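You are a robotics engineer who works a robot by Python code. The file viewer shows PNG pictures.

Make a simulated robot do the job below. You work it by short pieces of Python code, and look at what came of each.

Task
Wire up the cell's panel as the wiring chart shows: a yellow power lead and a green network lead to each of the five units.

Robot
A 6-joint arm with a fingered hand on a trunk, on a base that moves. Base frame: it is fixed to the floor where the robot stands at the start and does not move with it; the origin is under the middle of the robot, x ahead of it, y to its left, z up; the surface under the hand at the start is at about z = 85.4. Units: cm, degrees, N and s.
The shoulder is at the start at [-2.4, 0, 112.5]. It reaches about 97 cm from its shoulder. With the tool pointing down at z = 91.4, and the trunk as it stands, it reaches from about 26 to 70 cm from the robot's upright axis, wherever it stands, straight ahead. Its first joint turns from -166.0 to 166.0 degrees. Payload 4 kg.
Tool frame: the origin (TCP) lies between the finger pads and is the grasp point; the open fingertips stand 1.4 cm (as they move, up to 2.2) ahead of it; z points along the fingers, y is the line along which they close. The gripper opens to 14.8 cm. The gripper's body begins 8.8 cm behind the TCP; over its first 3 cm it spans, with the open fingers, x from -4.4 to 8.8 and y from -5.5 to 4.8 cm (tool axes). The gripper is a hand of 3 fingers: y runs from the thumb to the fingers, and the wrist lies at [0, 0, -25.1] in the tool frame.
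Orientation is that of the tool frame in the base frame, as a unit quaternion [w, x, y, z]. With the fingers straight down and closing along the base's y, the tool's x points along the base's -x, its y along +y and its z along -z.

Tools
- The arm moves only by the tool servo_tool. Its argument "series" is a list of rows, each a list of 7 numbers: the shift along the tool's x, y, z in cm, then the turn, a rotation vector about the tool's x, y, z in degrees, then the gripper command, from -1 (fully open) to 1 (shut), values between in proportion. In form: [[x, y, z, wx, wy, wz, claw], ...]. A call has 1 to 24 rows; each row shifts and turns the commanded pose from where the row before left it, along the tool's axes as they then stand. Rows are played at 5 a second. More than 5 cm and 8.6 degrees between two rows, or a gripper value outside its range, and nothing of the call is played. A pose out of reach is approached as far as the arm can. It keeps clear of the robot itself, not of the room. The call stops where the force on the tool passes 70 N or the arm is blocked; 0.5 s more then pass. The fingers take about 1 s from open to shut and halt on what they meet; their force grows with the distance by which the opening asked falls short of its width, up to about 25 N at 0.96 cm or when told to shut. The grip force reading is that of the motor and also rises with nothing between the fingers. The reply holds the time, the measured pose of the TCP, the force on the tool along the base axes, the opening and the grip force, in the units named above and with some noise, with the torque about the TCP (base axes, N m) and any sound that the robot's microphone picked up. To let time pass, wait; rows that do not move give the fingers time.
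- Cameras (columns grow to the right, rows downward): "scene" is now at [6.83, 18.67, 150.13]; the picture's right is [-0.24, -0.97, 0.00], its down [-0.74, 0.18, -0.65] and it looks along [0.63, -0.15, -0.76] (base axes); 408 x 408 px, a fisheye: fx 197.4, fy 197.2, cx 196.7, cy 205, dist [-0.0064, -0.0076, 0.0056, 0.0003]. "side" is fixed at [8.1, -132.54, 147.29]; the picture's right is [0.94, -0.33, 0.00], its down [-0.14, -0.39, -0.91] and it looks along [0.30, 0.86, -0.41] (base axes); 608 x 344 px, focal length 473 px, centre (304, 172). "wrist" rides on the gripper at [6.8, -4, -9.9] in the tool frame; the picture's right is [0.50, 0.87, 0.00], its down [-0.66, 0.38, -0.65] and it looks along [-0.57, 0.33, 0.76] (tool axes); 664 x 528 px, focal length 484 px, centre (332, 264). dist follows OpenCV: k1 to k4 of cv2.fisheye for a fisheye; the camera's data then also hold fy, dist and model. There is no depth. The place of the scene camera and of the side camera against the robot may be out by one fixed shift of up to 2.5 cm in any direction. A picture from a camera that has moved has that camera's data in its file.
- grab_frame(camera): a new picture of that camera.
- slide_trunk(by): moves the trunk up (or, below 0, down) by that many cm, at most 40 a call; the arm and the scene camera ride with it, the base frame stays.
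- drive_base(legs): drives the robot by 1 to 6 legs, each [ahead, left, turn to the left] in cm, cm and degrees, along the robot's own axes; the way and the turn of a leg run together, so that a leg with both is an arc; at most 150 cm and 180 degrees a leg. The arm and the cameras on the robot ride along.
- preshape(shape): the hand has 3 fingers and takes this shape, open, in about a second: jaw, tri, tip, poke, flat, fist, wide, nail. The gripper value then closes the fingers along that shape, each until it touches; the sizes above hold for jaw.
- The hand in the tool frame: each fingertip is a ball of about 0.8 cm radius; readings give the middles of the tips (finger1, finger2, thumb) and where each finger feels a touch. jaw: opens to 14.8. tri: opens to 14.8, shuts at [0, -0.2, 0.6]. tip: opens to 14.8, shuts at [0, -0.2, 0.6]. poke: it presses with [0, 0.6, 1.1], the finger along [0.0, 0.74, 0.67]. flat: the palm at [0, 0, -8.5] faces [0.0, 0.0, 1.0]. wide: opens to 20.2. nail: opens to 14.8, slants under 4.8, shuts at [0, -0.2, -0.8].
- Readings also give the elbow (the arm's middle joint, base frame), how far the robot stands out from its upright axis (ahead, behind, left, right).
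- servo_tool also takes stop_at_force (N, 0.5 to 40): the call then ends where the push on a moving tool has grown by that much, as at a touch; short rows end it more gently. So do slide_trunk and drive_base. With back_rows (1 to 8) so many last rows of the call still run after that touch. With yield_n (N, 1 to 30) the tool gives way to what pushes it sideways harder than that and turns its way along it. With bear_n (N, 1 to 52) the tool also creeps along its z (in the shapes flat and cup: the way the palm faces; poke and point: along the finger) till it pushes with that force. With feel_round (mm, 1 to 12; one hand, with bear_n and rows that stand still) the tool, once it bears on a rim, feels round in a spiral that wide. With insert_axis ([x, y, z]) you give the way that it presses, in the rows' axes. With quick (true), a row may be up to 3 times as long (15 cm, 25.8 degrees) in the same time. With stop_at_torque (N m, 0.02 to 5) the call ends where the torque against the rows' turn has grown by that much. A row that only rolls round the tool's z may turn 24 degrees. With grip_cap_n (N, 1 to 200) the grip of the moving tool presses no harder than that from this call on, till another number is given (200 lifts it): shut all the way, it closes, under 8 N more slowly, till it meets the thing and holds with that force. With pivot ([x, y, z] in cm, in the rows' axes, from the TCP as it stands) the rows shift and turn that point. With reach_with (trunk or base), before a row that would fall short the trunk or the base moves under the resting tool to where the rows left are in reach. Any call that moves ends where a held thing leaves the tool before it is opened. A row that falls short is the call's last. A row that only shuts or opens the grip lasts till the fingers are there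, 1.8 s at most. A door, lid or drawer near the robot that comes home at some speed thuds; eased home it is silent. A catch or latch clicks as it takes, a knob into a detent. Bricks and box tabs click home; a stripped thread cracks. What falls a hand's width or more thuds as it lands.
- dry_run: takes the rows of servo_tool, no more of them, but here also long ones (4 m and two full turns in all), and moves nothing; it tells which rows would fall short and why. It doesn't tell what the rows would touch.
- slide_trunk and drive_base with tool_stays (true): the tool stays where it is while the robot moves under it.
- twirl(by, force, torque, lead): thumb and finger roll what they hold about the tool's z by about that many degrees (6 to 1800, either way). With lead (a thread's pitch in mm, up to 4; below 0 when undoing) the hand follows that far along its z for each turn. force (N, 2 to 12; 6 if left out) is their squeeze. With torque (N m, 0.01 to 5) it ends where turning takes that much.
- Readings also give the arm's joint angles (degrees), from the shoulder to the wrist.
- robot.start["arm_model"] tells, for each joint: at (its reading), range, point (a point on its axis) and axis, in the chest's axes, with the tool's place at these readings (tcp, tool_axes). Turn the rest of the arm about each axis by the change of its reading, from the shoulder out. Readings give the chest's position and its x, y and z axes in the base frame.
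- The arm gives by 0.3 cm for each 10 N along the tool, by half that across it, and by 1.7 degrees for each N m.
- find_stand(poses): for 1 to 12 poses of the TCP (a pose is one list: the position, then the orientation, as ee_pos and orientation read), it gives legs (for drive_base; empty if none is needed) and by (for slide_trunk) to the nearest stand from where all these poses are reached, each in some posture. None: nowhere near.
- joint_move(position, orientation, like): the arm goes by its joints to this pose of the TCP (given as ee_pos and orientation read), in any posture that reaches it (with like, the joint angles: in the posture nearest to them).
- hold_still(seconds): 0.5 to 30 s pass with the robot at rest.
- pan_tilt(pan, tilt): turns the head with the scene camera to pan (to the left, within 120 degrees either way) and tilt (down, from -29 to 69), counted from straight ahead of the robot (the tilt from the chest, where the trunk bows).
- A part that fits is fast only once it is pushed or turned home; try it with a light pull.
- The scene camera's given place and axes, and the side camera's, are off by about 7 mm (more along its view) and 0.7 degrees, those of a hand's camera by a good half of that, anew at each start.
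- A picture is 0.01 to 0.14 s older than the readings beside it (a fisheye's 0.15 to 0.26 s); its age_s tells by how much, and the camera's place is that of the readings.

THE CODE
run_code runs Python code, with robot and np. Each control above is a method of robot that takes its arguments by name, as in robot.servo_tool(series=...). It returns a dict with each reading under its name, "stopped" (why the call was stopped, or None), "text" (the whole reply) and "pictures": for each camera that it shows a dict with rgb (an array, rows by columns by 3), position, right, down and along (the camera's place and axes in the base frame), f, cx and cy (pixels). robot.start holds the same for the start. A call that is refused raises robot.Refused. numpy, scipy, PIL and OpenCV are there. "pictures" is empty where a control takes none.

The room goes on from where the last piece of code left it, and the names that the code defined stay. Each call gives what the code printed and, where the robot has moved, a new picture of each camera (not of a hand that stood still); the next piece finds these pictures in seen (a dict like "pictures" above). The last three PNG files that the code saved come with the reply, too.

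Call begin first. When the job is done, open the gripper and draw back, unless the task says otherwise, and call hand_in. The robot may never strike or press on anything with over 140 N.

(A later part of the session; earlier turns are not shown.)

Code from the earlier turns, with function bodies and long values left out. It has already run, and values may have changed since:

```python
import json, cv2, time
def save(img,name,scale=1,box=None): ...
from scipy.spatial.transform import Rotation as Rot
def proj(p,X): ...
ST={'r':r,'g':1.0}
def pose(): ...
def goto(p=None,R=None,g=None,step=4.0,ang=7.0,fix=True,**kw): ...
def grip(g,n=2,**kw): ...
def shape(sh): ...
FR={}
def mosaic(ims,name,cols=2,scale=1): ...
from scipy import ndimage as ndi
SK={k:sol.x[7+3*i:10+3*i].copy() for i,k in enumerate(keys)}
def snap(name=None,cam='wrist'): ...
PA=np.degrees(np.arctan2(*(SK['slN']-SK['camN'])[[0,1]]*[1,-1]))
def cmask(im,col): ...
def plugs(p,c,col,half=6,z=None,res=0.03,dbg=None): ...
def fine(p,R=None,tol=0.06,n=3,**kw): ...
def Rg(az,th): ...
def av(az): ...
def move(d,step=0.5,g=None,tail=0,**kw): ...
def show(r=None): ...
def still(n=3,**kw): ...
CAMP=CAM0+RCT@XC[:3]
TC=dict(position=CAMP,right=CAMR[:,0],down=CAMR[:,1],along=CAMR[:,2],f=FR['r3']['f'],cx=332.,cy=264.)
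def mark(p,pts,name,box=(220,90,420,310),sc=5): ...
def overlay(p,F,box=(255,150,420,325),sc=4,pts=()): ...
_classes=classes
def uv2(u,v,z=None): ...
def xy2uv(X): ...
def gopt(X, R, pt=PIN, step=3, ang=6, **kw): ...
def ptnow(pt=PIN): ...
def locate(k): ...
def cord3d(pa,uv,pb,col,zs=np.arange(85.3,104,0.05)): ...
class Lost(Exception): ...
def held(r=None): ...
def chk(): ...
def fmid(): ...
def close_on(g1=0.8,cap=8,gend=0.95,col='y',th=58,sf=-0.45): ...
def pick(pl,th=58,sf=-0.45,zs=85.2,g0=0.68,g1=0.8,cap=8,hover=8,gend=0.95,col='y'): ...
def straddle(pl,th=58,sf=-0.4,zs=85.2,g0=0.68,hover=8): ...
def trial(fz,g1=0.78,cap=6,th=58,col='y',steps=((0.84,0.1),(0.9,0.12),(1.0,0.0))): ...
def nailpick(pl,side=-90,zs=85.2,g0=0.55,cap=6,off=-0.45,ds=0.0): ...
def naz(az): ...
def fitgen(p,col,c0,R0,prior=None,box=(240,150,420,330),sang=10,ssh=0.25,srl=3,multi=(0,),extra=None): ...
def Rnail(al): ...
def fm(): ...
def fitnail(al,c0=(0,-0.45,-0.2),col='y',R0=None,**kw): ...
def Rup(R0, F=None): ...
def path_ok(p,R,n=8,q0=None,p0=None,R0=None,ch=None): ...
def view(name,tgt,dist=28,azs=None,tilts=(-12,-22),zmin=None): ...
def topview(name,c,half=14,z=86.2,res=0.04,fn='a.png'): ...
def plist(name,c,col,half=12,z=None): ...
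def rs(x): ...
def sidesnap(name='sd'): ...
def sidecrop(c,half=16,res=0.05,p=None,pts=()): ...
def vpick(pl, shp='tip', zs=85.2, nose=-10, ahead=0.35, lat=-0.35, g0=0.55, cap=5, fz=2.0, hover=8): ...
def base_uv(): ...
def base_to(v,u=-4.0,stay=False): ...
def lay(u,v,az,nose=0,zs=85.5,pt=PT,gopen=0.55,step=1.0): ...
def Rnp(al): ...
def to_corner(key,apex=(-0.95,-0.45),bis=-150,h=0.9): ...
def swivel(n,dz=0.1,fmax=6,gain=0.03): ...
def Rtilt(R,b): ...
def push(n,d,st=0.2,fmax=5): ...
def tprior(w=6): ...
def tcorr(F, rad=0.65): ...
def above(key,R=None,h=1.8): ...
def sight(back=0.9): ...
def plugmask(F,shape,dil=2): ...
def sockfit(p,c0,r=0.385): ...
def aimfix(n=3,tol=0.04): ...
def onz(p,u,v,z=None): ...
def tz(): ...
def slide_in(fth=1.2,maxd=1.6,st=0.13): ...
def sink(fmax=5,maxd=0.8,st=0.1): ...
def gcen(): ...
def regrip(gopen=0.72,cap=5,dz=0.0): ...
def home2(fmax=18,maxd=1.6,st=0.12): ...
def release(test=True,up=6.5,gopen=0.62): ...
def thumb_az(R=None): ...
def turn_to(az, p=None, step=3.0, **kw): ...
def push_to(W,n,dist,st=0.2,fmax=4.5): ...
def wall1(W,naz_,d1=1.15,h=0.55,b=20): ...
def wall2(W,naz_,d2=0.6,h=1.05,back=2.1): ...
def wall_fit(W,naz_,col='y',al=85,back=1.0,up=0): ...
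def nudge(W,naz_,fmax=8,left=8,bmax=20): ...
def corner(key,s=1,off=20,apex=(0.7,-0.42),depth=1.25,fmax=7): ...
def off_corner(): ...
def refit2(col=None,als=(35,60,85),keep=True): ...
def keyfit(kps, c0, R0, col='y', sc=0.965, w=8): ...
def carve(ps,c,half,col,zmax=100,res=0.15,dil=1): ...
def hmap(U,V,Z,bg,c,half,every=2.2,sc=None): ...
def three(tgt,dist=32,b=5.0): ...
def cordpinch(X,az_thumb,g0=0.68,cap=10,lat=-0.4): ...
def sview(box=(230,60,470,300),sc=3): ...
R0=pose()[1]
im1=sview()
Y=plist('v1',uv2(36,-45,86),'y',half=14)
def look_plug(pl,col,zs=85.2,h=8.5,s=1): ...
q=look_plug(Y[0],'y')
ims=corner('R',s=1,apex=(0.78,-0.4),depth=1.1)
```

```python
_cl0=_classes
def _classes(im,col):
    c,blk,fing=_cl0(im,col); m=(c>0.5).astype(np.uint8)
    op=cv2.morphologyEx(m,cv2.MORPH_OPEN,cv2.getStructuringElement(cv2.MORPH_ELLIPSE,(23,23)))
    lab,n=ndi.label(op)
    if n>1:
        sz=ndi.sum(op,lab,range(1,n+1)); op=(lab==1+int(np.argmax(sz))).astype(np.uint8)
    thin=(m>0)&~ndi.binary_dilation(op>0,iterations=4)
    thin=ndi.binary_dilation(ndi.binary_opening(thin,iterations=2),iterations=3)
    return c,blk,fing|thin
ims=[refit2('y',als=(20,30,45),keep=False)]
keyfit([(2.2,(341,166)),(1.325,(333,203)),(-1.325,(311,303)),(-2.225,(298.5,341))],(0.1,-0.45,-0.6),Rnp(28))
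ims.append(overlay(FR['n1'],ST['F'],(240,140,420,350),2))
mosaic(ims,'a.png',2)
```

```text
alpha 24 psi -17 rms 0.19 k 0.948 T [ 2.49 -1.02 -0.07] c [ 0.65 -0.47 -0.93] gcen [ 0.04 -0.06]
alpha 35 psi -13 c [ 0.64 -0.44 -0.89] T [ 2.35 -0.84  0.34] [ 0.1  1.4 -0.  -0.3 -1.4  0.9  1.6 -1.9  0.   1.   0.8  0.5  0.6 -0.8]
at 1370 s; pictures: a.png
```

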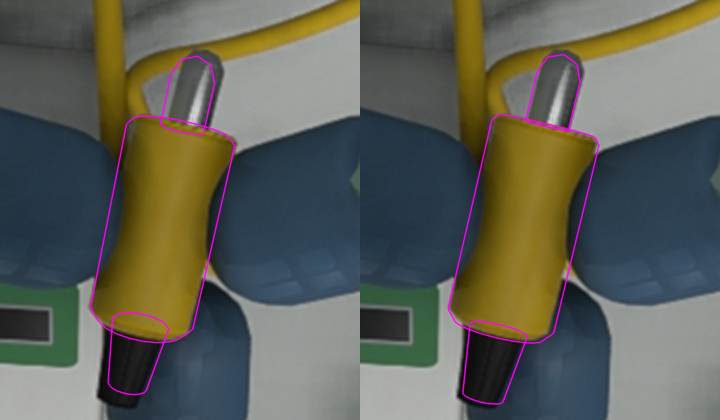

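```python
grip(0.87,3,grip_cap_n=6); show(); chk()
W=uv2(43.9,-42.6,88.76); nz=PA+90
ims=nudge(W,nz,bmax=25)
mosaic(ims,'a.png',3)
```

```text
1370.6 ee [46.58, -37.87, 92.15] F [-0.28, -0.36, -0.32] w 1.5 gf 4.0 tips [[1.14, 0.8, -0.94], [-1.14, 0.68, -0.87], [-0.04, -1.45, -0.92]] touch [[0.93, 0.17, -0.55], [-0.66, 0.37, -1.04], [0.09, -0.98, -0.77]]
b 25 psi -13 h 0.61 pin below top 0.75 off 1.00
0.24:-2.3,-0.2; 0.26:-2.0,0.0; 0.56:-2.2,-0.3; 0.81:-2.0,-0.7
1384.6 ee [49.71, -38.33, 89.16] F [0.08, -0.89, 2.54] w 1.34 gf 5.9 tips [[0.83, 0.83, -1.04], [-1.09, 0.68, -1.01], [-0.04, -1.45, -0.92]] touch [[0.57, 0.18, -0.76], [-0.66, 0.15, -1.12], [0.14, -0.93, -0.86]]
alpha 46 psi -12 rms 0.24 k 0.998 T [ 2.02 -0.68  0.95] c [ 0.51 -0.36 -0.65] gcen [-0.06 -0.13]
at 1386 s; pictures: scene, wrist, side, a.png
```

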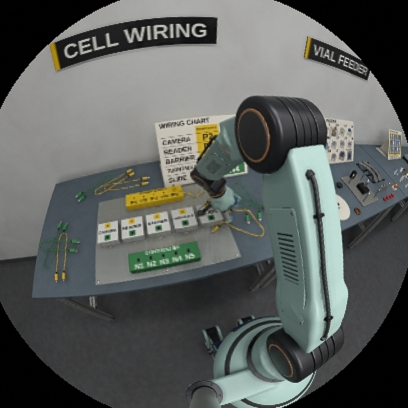

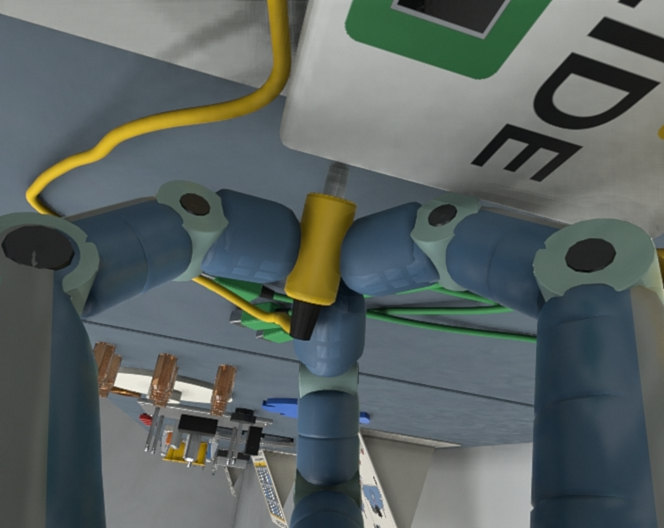

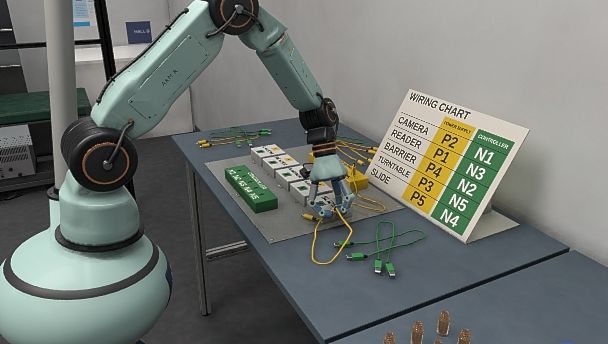

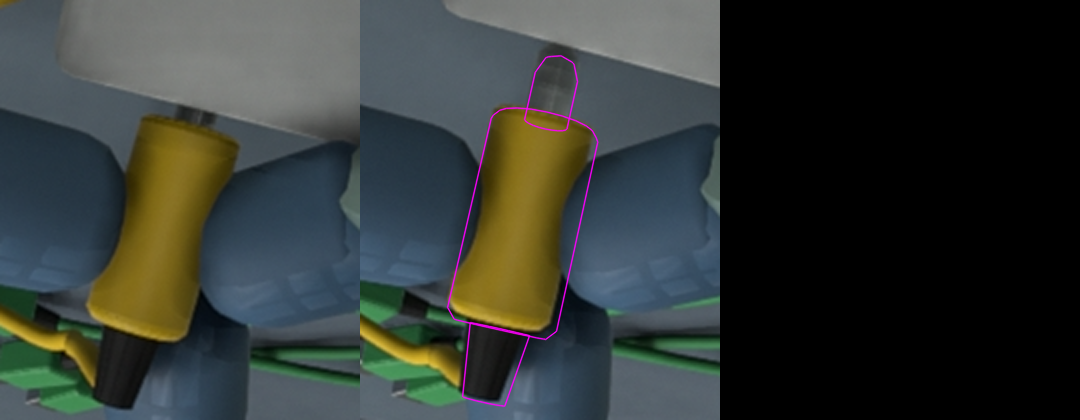

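```python
move(-av(nz)*1.0+[0,0,3],0.8); chk()
goto(None,Rg(thumb_az(),0)); still(2)
keyfit([(2.2,(338,163)),(1.325,(332,198)),(-1.325,(311,301)),(-2.225,(300,339))],(0.3,-0.45,-0.6),Rnp(40))
W=uv2(32,-30.35,88.76)
ims=nudge(W,nz,bmax=22)
mosaic(ims,'a.png',3)
```

```text
alpha 36 psi -15 c [ 0.69 -0.48 -0.86] T [ 2.38 -0.93  0.39] [ 0.4  0.9 -0.5  0.7 -1.   0.5  1.5 -2.1  0.3  0.8  0.3  0.1  1.1 -0.6]
b 22 psi -15 h 0.56 pin below top 0.75 off 1.10
0.08:-0.5,-0.1; 0.18:-0.3,-0.3; 0.40:-0.3,-0.3; 0.61:-0.3,-0.1; 0.85:-0.6,0.1; 0.89:-2.5,0.4; 1.07:-2.6,0.8; 1.28:-1.8,0.2; 1.64:-2.4,0.3
1404.7 ee [36.28, -26.98, 89.3] F [0.31, -2.18, 0.24] w 1.04 gf 2.6 tips [[0.85, 0.9, -0.99], [-0.91, 0.58, -0.99], [0.02, -1.5, -0.73]] touch [[0.69, 0.24, -0.41], [-0.45, 0.1, -1.28], [0.24, -0.88, -0.49]]
alpha 63 psi -12 rms 0.16 k 0.934 T [ 1.43 -0.53  1.34] c [ 0.52 -0.34 -0.51] gcen [ 0.08 -0.22]
at 1406 s; pictures: scene, wrist, side, a.png
```

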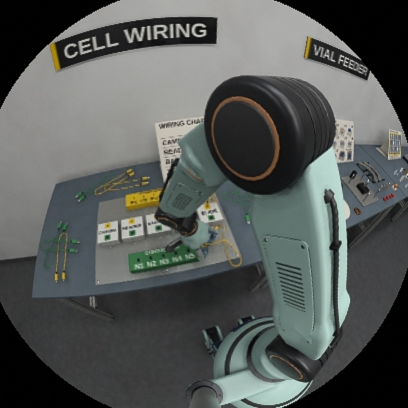

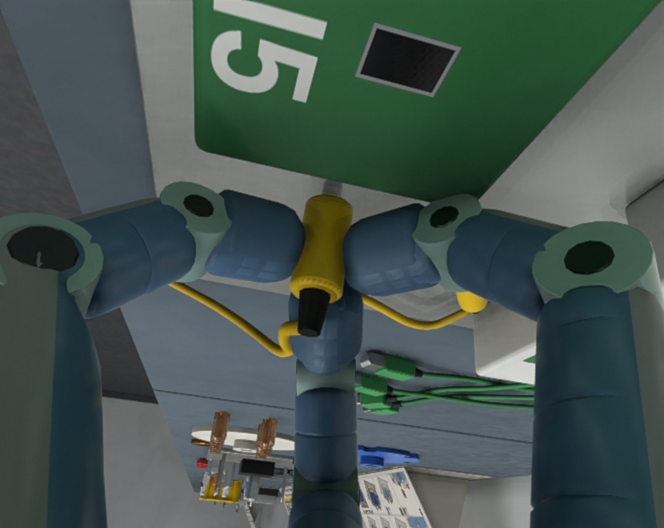

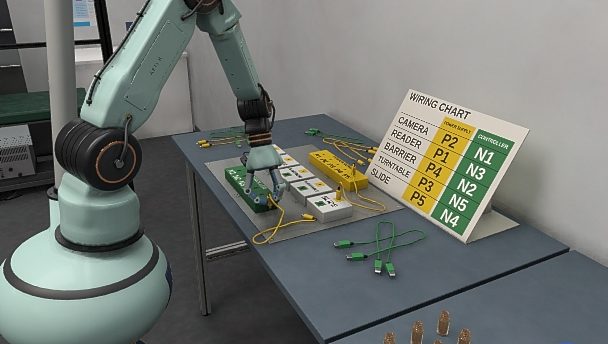

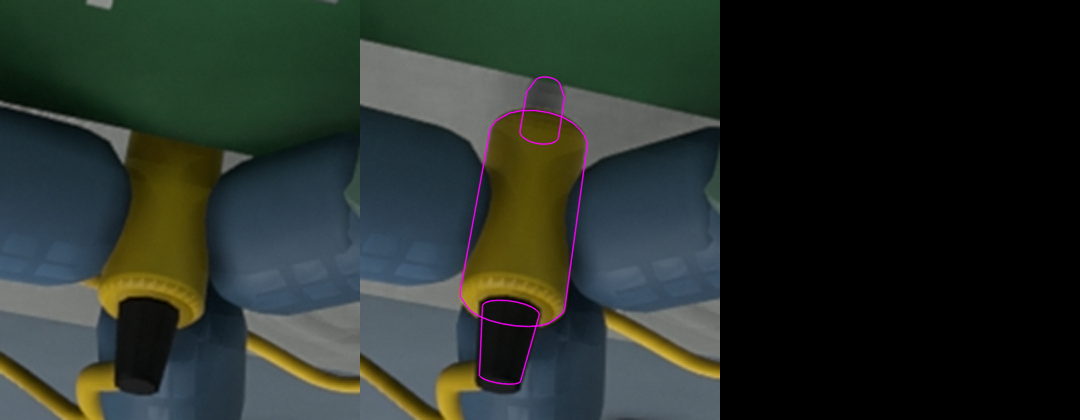

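```python
def nudge(W,naz_,fmax=8,left=5,bmax=22):
    n=av(naz_); a=ST['F']['R'][:,2]; T=ST['T']; al=np.degrees(np.arcsin(a[2])); psi=np.clip(np.degrees(np.arctan2(a[1],a[0])),-40,30)
    b=float(np.clip(62-al,0,bmax)); b=b if b>5 else 0
    Rv=Rg(naz_+psi+90,0); ax=np.cross([0,0,1.],n); R=Rot.from_rotvec(ax*np.radians(b)).as_matrix()@Rv
    tips=np.array(ST['r']['fingertips']); low=max(-(R@t)[2] for t in tips)+0.8; dT=-(R@T)[2]
    h=max(low+0.2,min(dT-0.8,1.05)); G=T-a*(T[2]+0.8)/a[2]     # grasp point on the plug's axis
    L=np.linalg.norm(T-G); off=(R@(T-G))@n; print('b %.0f psi %.0f h %.2f pin below top %.2f off %.2f'%(b,psi,h,dT-h,off))
    lat=np.cross([0,0,1.],n); gap=0.7 if ST['F']['col']=='y' else 0.9; P=W-n*((R@T)@n+gap)-lat*((R@T)@lat)+[0,0,h]
    if np.linalg.norm(pose()[0]-P)>4 or np.degrees(Rot.from_matrix(pose()[1].T@R).magnitude())>50:
        turn_to(naz_+psi+90,P-n*0.3+[0,0,3.2],step=2); goto(P-n*0.2+[0,0,1.6],R,step=1)
    else:
        goto(P-n*0.2+[0,0,0.6],R,step=0.5,ang=5)
    chk(); r=fine(P,R,step=0.6,stop_at_force=4); chk()
    f0=still(3)
    if r['stopped'] or np.linalg.norm(f0)>1.5: show(); raise Lost('touched')
    out=[]; s0=pose()[0]@n; sc=None; need=off-L*np.sin(np.radians(left if b==0 else 10))+0.1
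    for j in range(18):
        move(n*0.18,0.3,tail=3); f=fm()-f0; s=pose()[0]@n-s0; gc=gcen()[0]; out.append('%.2f:%.1f,%.1f(%.1f %.1f)'%(s,f@n,f[2],*gc))
        if sc is None and -f@n>0.6: sc=min(s-0.15,0.85)
        if -f@n>fmax or not held() or s>(sc if sc is not None else 0.85)+need-0.08 or gc@[0.87,-0.5]>0.45: break
    print('; '.join(out)); show(); im=mark(snap(),[],None,(240,140,420,350),2)
    move(-n*1.3,0.3,tail=2); chk()
    return [im,refit2()]
ims=nudge(W,nz); show()
mosaic(ims,'a.png',2)
```

```text
b 0 psi -12 h 0.54 pin below top 0.80 off 1.07
0.07:-0.1,-0.0(0.0 -0.2); 0.20:0.2,0.1(0.0 -0.2); 0.51:0.2,0.2(0.0 -0.2); 0.73:-1.7,0.8(0.1 -0.2); 0.81:-1.8,1.3(0.1 -0.2); 1.12:-0.4,0.3(0.1 -0.1); 1.34:-0.5,0.1(0.1 -0.1); 1.43:-0.9,0.5(0.1 -0.1); 1.61:-1.2,0.6(0.1 -0.1)
1417.4 ee [36.11, -26.35, 89.31] F [-0.15, -1.23, 0.35] w 1.0 gf 1.1 tips [[1.01, 0.81, -0.82], [-1.01, 0.61, -0.89], [0.08, -1.39, -0.81]] touch [[0.67, 0.34, -0.8], [-0.37, 0.09, -0.67], [0.05, -0.82, -0.83]]
alpha 80 psi 176 rms 0.14 k 0.982 T [-0.25 -0.08  1.79] c [ 0.11 -0.1  -0.36] gcen [ 0.12 -0.07]
1418.9 ee [36.14, -27.33, 89.31] F [-0.04, 0.13, -0.18] w 1.01 gf 1.6 tips [[1.13, 0.79, -0.77], [-1.01, 0.61, -0.89], [0.08, -1.39, -0.81]] touch [[0.67, 0.28, -0.83], None, [0.2, -0.75, -0.83]]
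at 1419 s; pictures: scene, wrist, side, a.png
```

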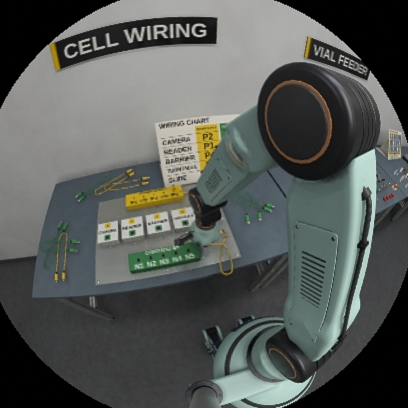

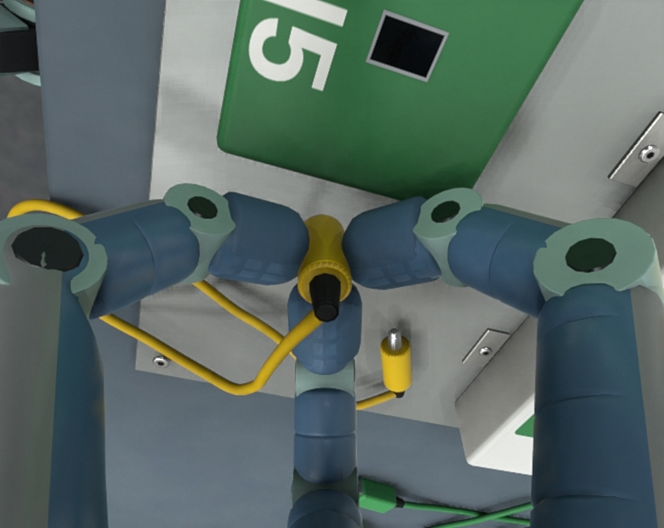

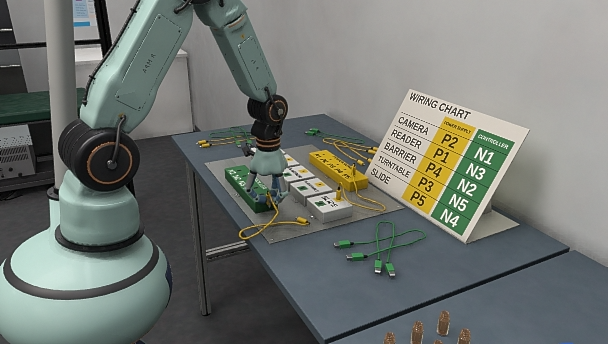

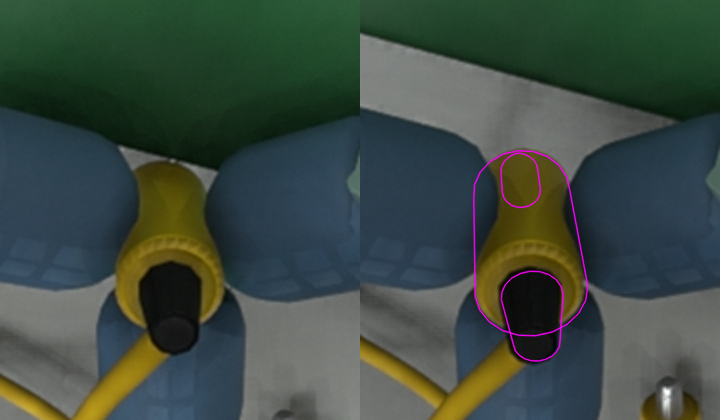

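```python
grip(0.92,3,grip_cap_n=7); show(); chk()
move([0,0,3.5],0.8,tail=2); chk()
ims=[refit2(als=(80,95))]
def aimfix(n=3,tol=0.04,dl=0.5):
    for i in range(n+1):
        p=snap(); c,e,V=sockfit(p,ST['c']); c=np.ravel(c); R=pose()[1]
        uT=proj(TC,ST['T']-0.08*ST['F']['R'][:,2]+R.T@[0,0,-dl])[0]; X=np.ravel(onz(p,uT,88.76)); err=c-X
        print('aim err',np.round(err[:2],3),'fit %.2f'%e)
        if e>0.3 or np.linalg.norm(err)>0.6: raise Lost('socket fit')
        ST['c']=c
        if np.linalg.norm(err)<tol or i==n: break
        move(err*0.8,0.3,tail=2)
    im=overlay(p,ST['F'],(280,150,370,240),4)
    cv2.polylines(im,[np.round(((V-(280,150)+0.5)*4-0.5)*8).astype(np.int32)],True,(0,255,255),1,cv2.LINE_AA,3)
    return im
def sight(back=0.8,dl=0.5):
    p0,R=pose(); T=ST['T']; d=R@(T-CAMP); d/=np.linalg.norm(d); ST['d']=d
    fine(ST['c']-d*back-R@T+[0,0,dl-0.08],R,step=0.5,stop_at_force=4,tol=0.05); still(2)
def above(key,R=None,h=2.0,hc=2.0):
    R=Rup(pose()[1] if R is None else R); T=ST['T']
    P=ptnow(T); z=max(P[2],88.76+hc)
    if P[2]<z-0.1: gopt([P[0],P[1],z],pose()[1],T,step=1); chk()
    gopt(np.r_[SK[key][:2],z],R,T,step=1.5); chk()
    fine(SK[key]+[0,0,h]-R@T,R,step=1); still(2)
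    p,c=locate(key); print('socket off',None if c is None else c-SK[key]); ST['c']=c
    if c is None: raise Lost('no socket')
    return overlay(p,ST['F'],(240,110,410,310),2,[(c,(255,0,0))])
ims.append(above('ttP',Rg(150,0))); sight(); ims.append(aimfix()); show()
mosaic(ims,'a.png',3)
```

```text
1420.0 ee [36.14, -27.33, 89.3] F [-0.02, -0.18, -0.15] w 0.84 gf 5.4 tips [[1.04, 0.85, -0.87], [-0.87, 0.5, -0.97], [0.11, -1.25, -0.82]] touch [[0.6, 0.27, -0.82], [-0.45, 0.13, -0.56], [0.15, -0.83, -0.84]]
alpha 82 psi 162 rms 0.14 k 0.976 T [-0.09 -0.05  1.67] c [ 0.19 -0.14 -0.48] gcen [ 0.22 -0.04]
goto err 0.37016180462802506 0.22983606608633583
socket off [ 0.32  0.07 -0.  ]
aim err [-0.17  0.02] fit 0.21
aim err [-0.07  0.06] fit 0.17
aim err [-0.01 -0.02] fit 0.15
1430.7 ee [52.6, -20.9, 91.56] F [0.29, 0.07, -0.21] w 0.85 gf 6.6 tips [[1.04, 0.85, -0.87], [-0.87, 0.5, -0.97], [0.11, -1.25, -0.82]] touch [[0.55, 0.23, -0.81], [-0.4, 0.1, -0.54], [0.17, -0.76, -0.71]]
at 1431 s; pictures: scene, wrist, side, a.png
```

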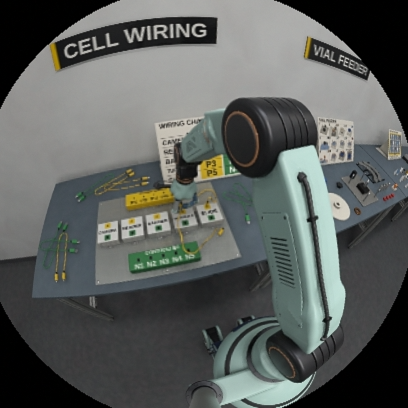

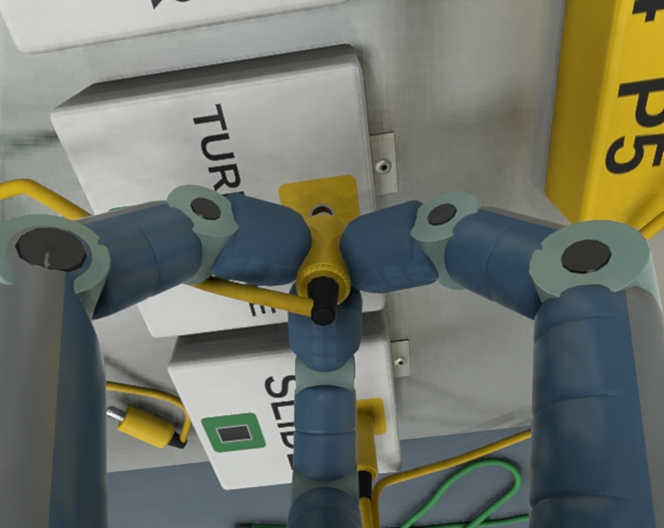

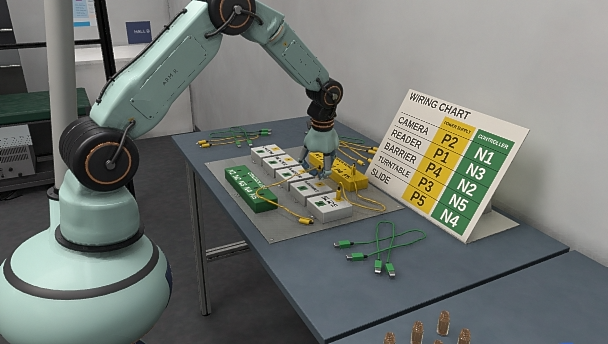

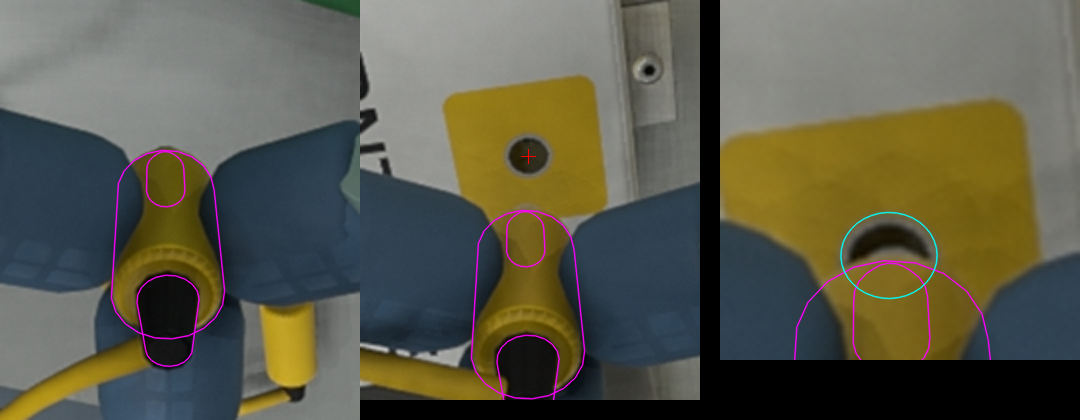

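```python
def slide_in(fth=1.2,maxd=1.6,st=0.13,dl=0.5):
    f0=still(3); out=[]; d=0
    move(ST['d']*0.25-[0,0,dl],0.3,tail=2); d=0.25
    while d<maxd:
        move(ST['d']*st,0.3,tail=3); d+=st; f=fm()-f0; out.append('%.2f %s'%(tz(),np.round(f,1)))
        if np.linalg.norm(f)>fth: break
    print('; '.join(out)); ST['f0']=f0
    return overlay(snap(),ST['F'],(280,150,370,240),4)
ims=[slide_in()]; ims.append(sink(5.0))
mosaic(ims,'a.png',2)
```

```text
0.24 [0.1 0.  0.2]; 0.25 [-0.  -0.2 -0.2]; 0.10 [-0.1 -0.5  0.4]; -0.10 [-1.  -0.6  2.3]
-0.13 [-0.6 -0.2  2.5]; -0.05 [ 0.1 -0.4  4. ]; -0.10 [-0.   0.   4.1]; -0.09 [0.3 0.  4.7]; -0.27 [0.4 0.1 5.5]
1441.0 ee [52.5, -21.25, 90.15] F [0.3, 0.08, 5.15] w 0.82 gf 5.4 tips [[1.02, 0.72, -0.73], [-0.87, 0.5, -0.97], [0.11, -1.25, -0.82]] touch [[0.57, 0.34, -0.68], [-0.43, 0.06, -0.56], [-0.01, -0.78, -0.69]]
at 1441 s; pictures: scene, wrist, side, a.png
```

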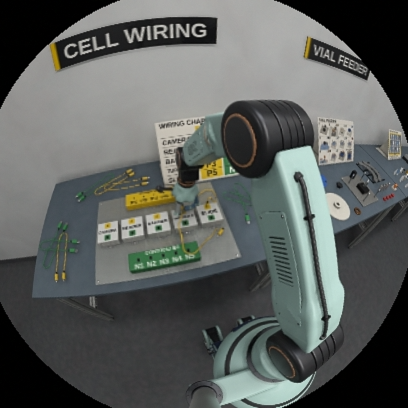

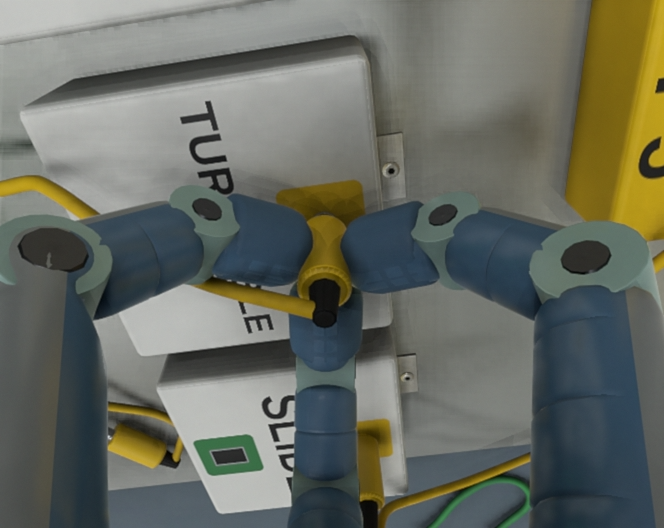

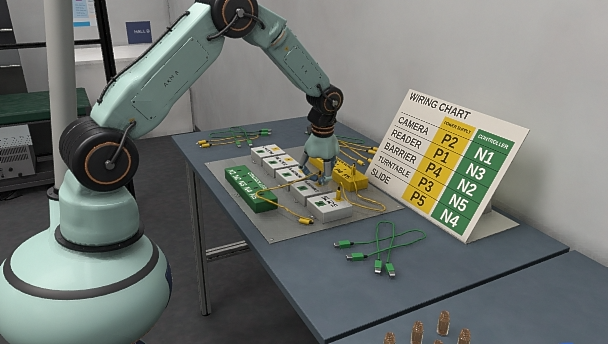

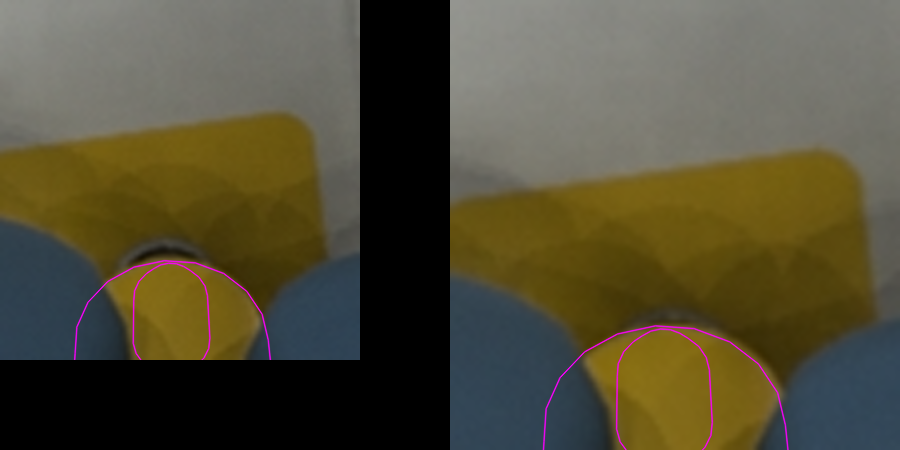

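```python
def recentre(gopen=0.79,hz=1.45):
    S=ptnow(ST['T']); S[2]=88.76; ST['S']=S; Rv=Rg(thumb_az(),0); pt=np.array([0,0,-0.85])
    f=fm()[2]; move([0,0,min(0.2,f*0.035)],0.2,tail=1)
    grip(gopen,2); z=pose()[0][2]
    gopt(np.r_[S[:2],z+0.85],Rv,pt,step=0.15,ang=3)
    grip(0.93,4,grip_cap_n=6); show(); c,r=gcen(); print('centre',c,r)
    return mark(snap(),[(S,(255,0,0))],None,(250,160,410,350),2)
def finish(cap=17):
    c,r=gcen()
    if np.linalg.norm(c)>0.22 or not held(): raise Lost('off centre')
    move([0,0,-0.12],0.12,tail=2); grip(1.0,3,grip_cap_n=cap)
    h=home2(); im=mark(snap(),[],None,(250,160,410,350),2)
    return h,im
ims=[recentre()]
try:
    h,im=finish(); ims.append(im)
    if h: print('fast',release())
finally: mosaic(ims,'a.png',2)
```

```text
1445.3 ee [52.47, -21.07, 90.02] F [0.09, -0.26, 0.16] w 0.82 gf 4.1 tips [[1.14, 0.57, -0.78], [-1.21, 0.62, -0.81], [-0.02, -1.11, -0.79]] touch [[0.67, 0.4, -0.8], [-0.62, 0.38, -0.8], [-0.08, -0.48, -0.84]]
centre [-0.04  0.15] 1.2576480017712846
1.25 [ 0.5 -1.2  2.2] d0.0; 1.24 [ 0.5 -1.3  5. ] d0.0; 1.02 [-0.1 -0.8  7.5] d0.0; 0.98 [-0.1 -0.5  8.3] d0.0; 1.07 [-0.4 -0.7 10. ] d0.0; 0.98 [-0.6 -1.1 12.3] d0.0; 0.76 [ 1.4 -1.4  8.4] d0.0; 0.57 [-0.3  0.7  8.6] d0.0['heard: snap']; 0.55 [ 1.2 -1.1 10.3] d0.0; 0.54 [-1.1 -1.3 13.1] d0.0; 0.52 [-1.7 -1.1 14.9] d0.1
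1457.2 ee [52.42, -21.01, 89.28] F [-1.71, -1.14, 14.91] w 0.86 gf 16.7 tips [[1.04, 0.68, -0.9], [-1.22, 0.74, -0.84], [-0.02, -1.05, -0.94]] touch [[0.55, 0.33, -0.55], [-0.75, 0.56, -0.51], [-0.14, -0.56, -0.66]]
pull 0.84 [-0.91  0.21 -2.57]
1472.3 ee [52.34, -21.08, 96.23] F [-0.31, -0.26, 0.22] w 2.68 gf 0.1 tips [[1.87, 1.05, -0.77], [-1.91, 1.01, -0.78], [-0.04, -2.19, -0.85]] touch None
fast True
at 1472 s; pictures: scene, wrist, side, a.png
```

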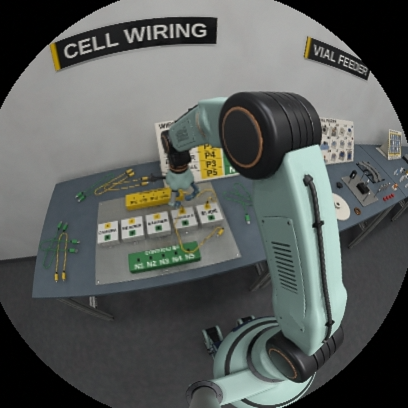

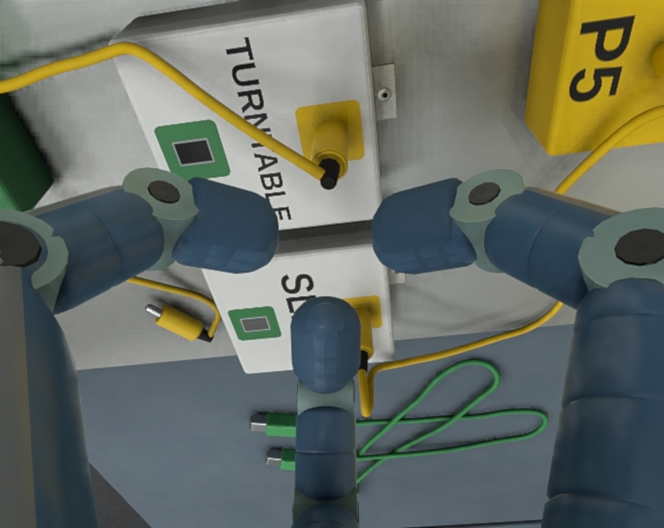

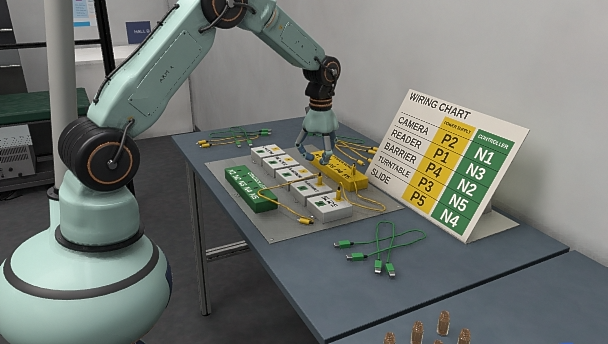

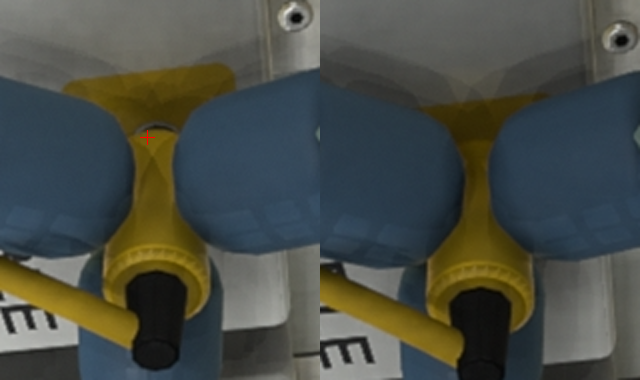

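```python
move([0,0,6],2); grip(-0.6,4)
p=view('v1',uv2(38,-36,86),dist=30)
im=topview('v1',uv2(40,-36,86),half=15,res=0.05,fn='b.png')
Y=plist('v1',uv2(37,-40,86),'y',half=6,z=86.17)
```

```text
plug [ 38.28 -40.5 ] az 137.3 2.81 1.35
at 1477 s; pictures: scene, wrist, side, b.png
```

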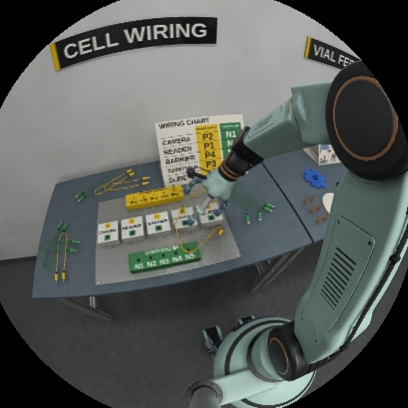

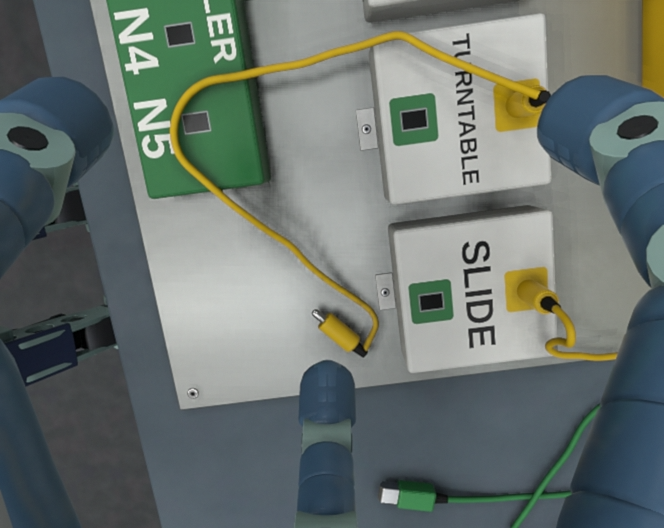

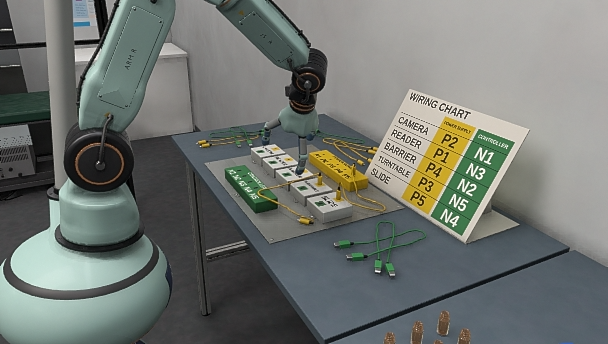

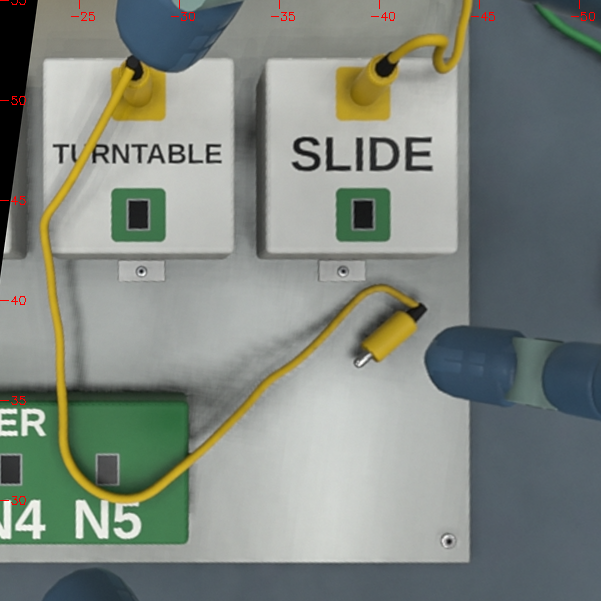

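```python
def cordpoint(name,uv,col,az_thumb,z0=87.5,h=6):
    pa=FR[name]; X0=onz(pa,uv[0],uv[1],z0); R=Rg(az_thumb,0)
    if ST['r']['shape']!='tip': shape('tip')
    grip(0.3,4); turn_to(az_thumb,X0+[0,0,h+1]+R@[0.5,-0.5,0]); still(2); pb=snap('pb')
    S=cord3d(pa,uv,pb,col); print(S,[np.round(xy2uv(np.array(s[0])),2) for s in S])
    return S,mark(pb,[(np.array(s[0]),(255,0,0)) for s in S],None,(180,20,480,340),1.5)
m=cmask(FR['v1']['rgb'],'y'); ys=np.nonzero(m[200:260,266])[0]+200; print(ys)
S,im=cordpoint('v1',(266,ys.mean()),'y',48)
save(im,'a.png')
```

```text
[226 227 228 229 230 231 232 233]
goto err 0.3168314648161924 0.2815966389953468
[([39.29, -27.71, 90.1], np.float64(9.65))] [array([ 35.26, -32.69])]
at 1486 s; pictures: scene, wrist, side, a.png
```

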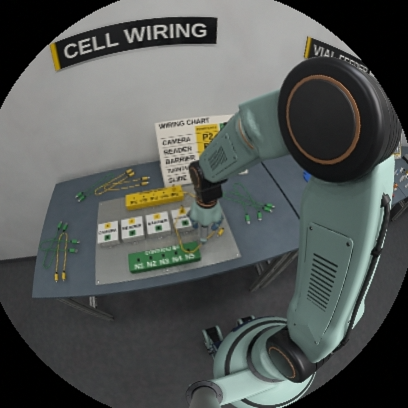

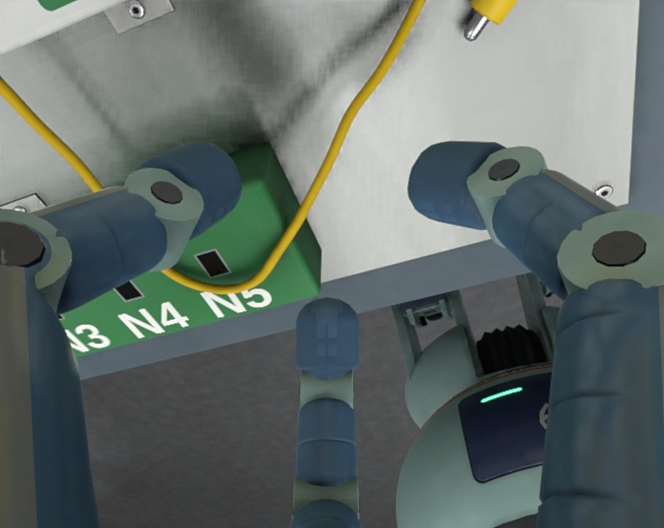

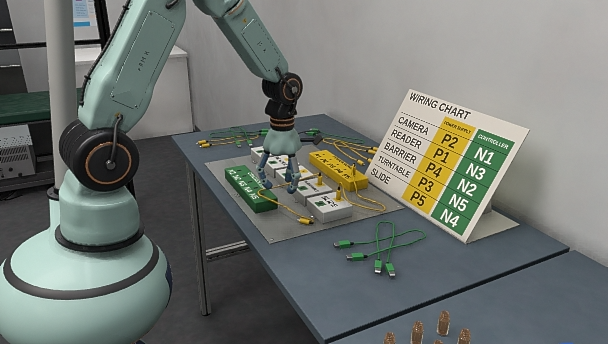

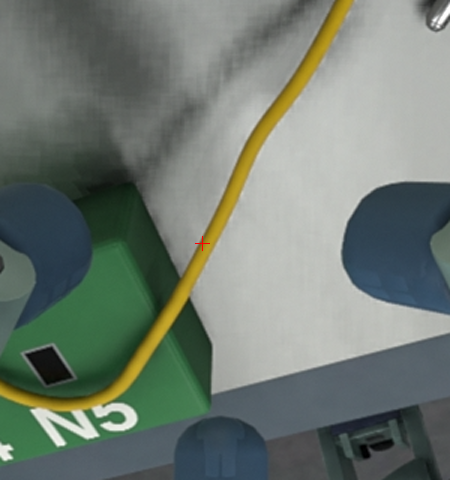

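```python
p0,R0=pose(); grip(-0.3,3)
goto(p0+R0@[1.5,7,0]+[0,0,4],R0); still(2); pc=snap('pc')
pb=FR['pb']; m=cmask(pb['rgb'],'y')
for row in(60,90,120,150,180,210):
    xs=np.nonzero(m[row,280:420])[0]+280
    S=cord3d(pb,(xs.mean(),row),pc,'y'); print(row,[(np.round(xy2uv(np.array(s[0])),2),s[0][2],s[1]) for s in S])
```

```text
goto err 0.4381396578802629 0.5699702703812431
60 []
90 []
120 [(array([ 35.79, -34.08]), 87.35, np.float64(0.9))]
150 [(array([ 34.96, -33.28]), 87.7, np.float64(0.9))]
180 [(array([ 34.17, -32.41]), 88.15, np.float64(0.9))]
210 [(array([ 33.26, -31.37]), 88.42, np.float64(1.05))]
at 1488 s; pictures: scene, wrist, side
```

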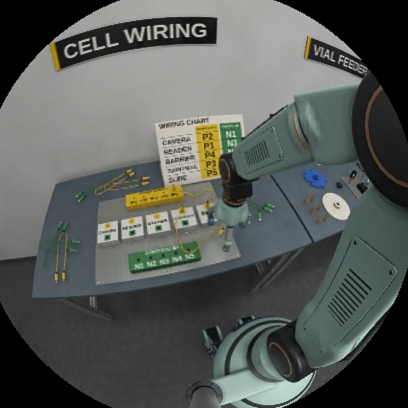

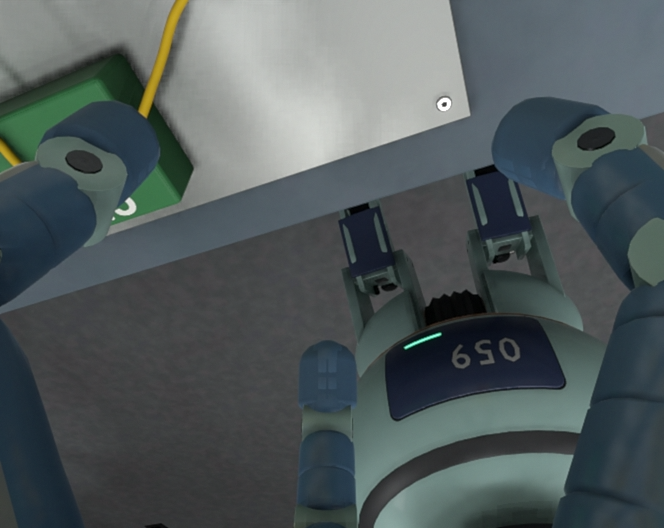

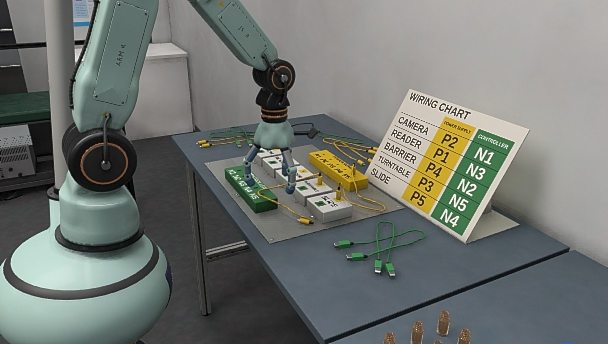

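```python
X=uv2(35.9,-34.2,87.25)
ims=cordpinch(X,232.6,g0=0.64)
grip(1.0,6,grip_cap_n=10); show()
move([0,0,4],0.8); goto(uv2(34,-36,100),Rg(225,0),step=1.2); goto(uv2(35,-44,100),Rg(205,0),step=1.2); still(6)
ims.append(sview((240,120,420,300),3)); mosaic(ims,'a.png',3)
```

```text
goto err 0.30181794783792 0.19964295957209982
STOPPED: stopped in row 7: the force on the tool changed by as much as was asked; the commanded pose now lies on the row's line, as far along as the tool got
1500.5 ee [40.4, -28.95, 88.76] F [0.25, -1.02, 0.6] w 2.69 gf 0.1 tips [[1.82, 0.97, 0.59], [-1.86, 1.06, 0.68], [0.08, -2.08, 0.6]] touch [[3.2, 2.08, 0.02], None, None]
1502.7 ee [40.41, -28.91, 88.75] F [-0.03, -0.05, 0.06] w 0.0 gf 10.3 tips [[0.6, 0.32, 0.83], [-0.37, 0.41, 0.63], [0.04, -0.52, 0.75]] touch None
at 1509 s; pictures: scene, wrist, side, a.png
```

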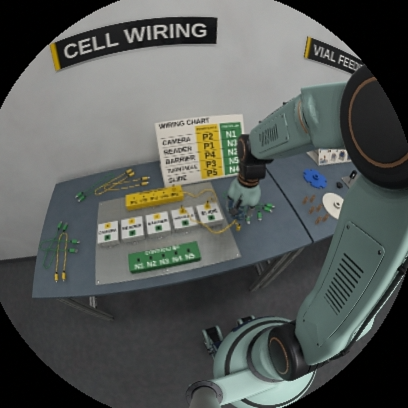

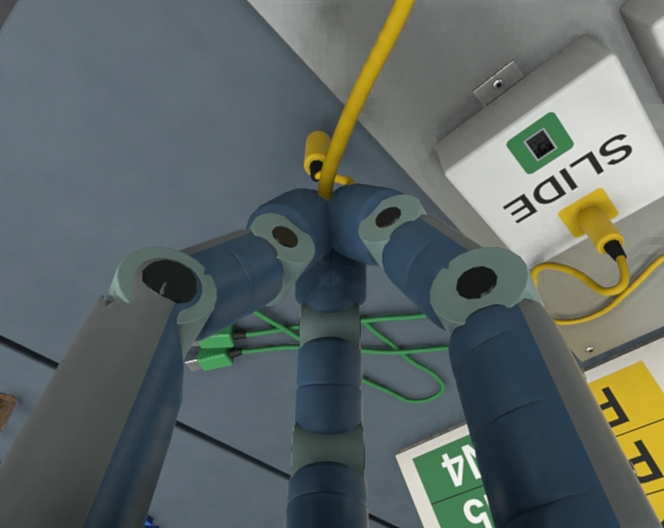

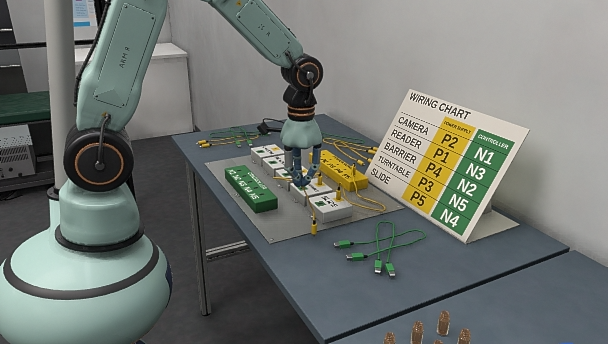

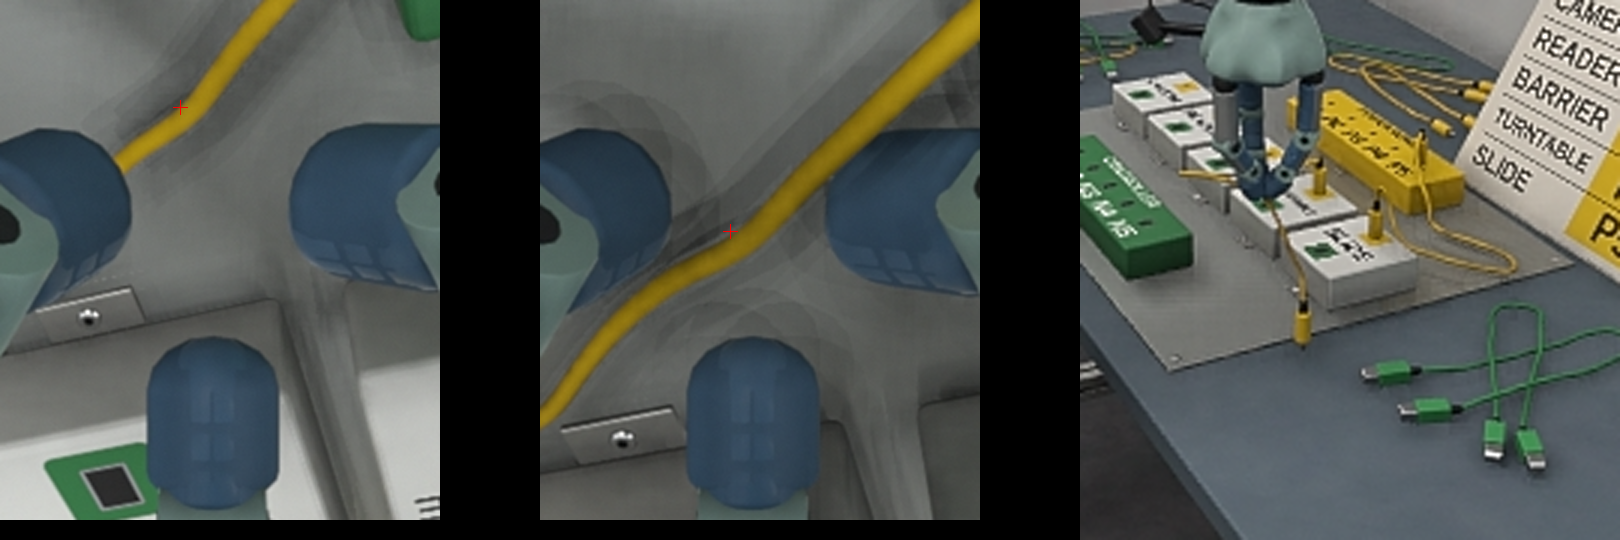

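```python
R0=pose()[1]
goto(uv2(31.5,-48.5,100),R0,step=0.8); still(3)
for q in[(31.5,-48,98),(32,-46,95),(32.5,-44.5,91.5),(32.5,-43.5,88.3)]:
    goto(uv2(*q),R0,step=0.6,stop_at_force=3)
still(2); im=sview((240,120,420,300),3)
grip(0.6,4); move([0,0,10],1.5,stop_at_force=3); shape('nail')
p=view('v1',uv2(34,-45,86),dist=30)
im2=topview('v1',uv2(36,-44,86),half=15,res=0.055,fn=None); mosaic([im,im2],'a.png',2)
Y=plist('v1',uv2(34,-50,86),'y',half=10)
```

```text
goto err 0.3642225236682402 0.15012410956333666
goto err 0.30863647294626445 0.6951731971960855
  plug [ 34.99 -52.83] az -167.3 2.69 1.43
at 1530 s; pictures: scene, wrist, side, a.png
```

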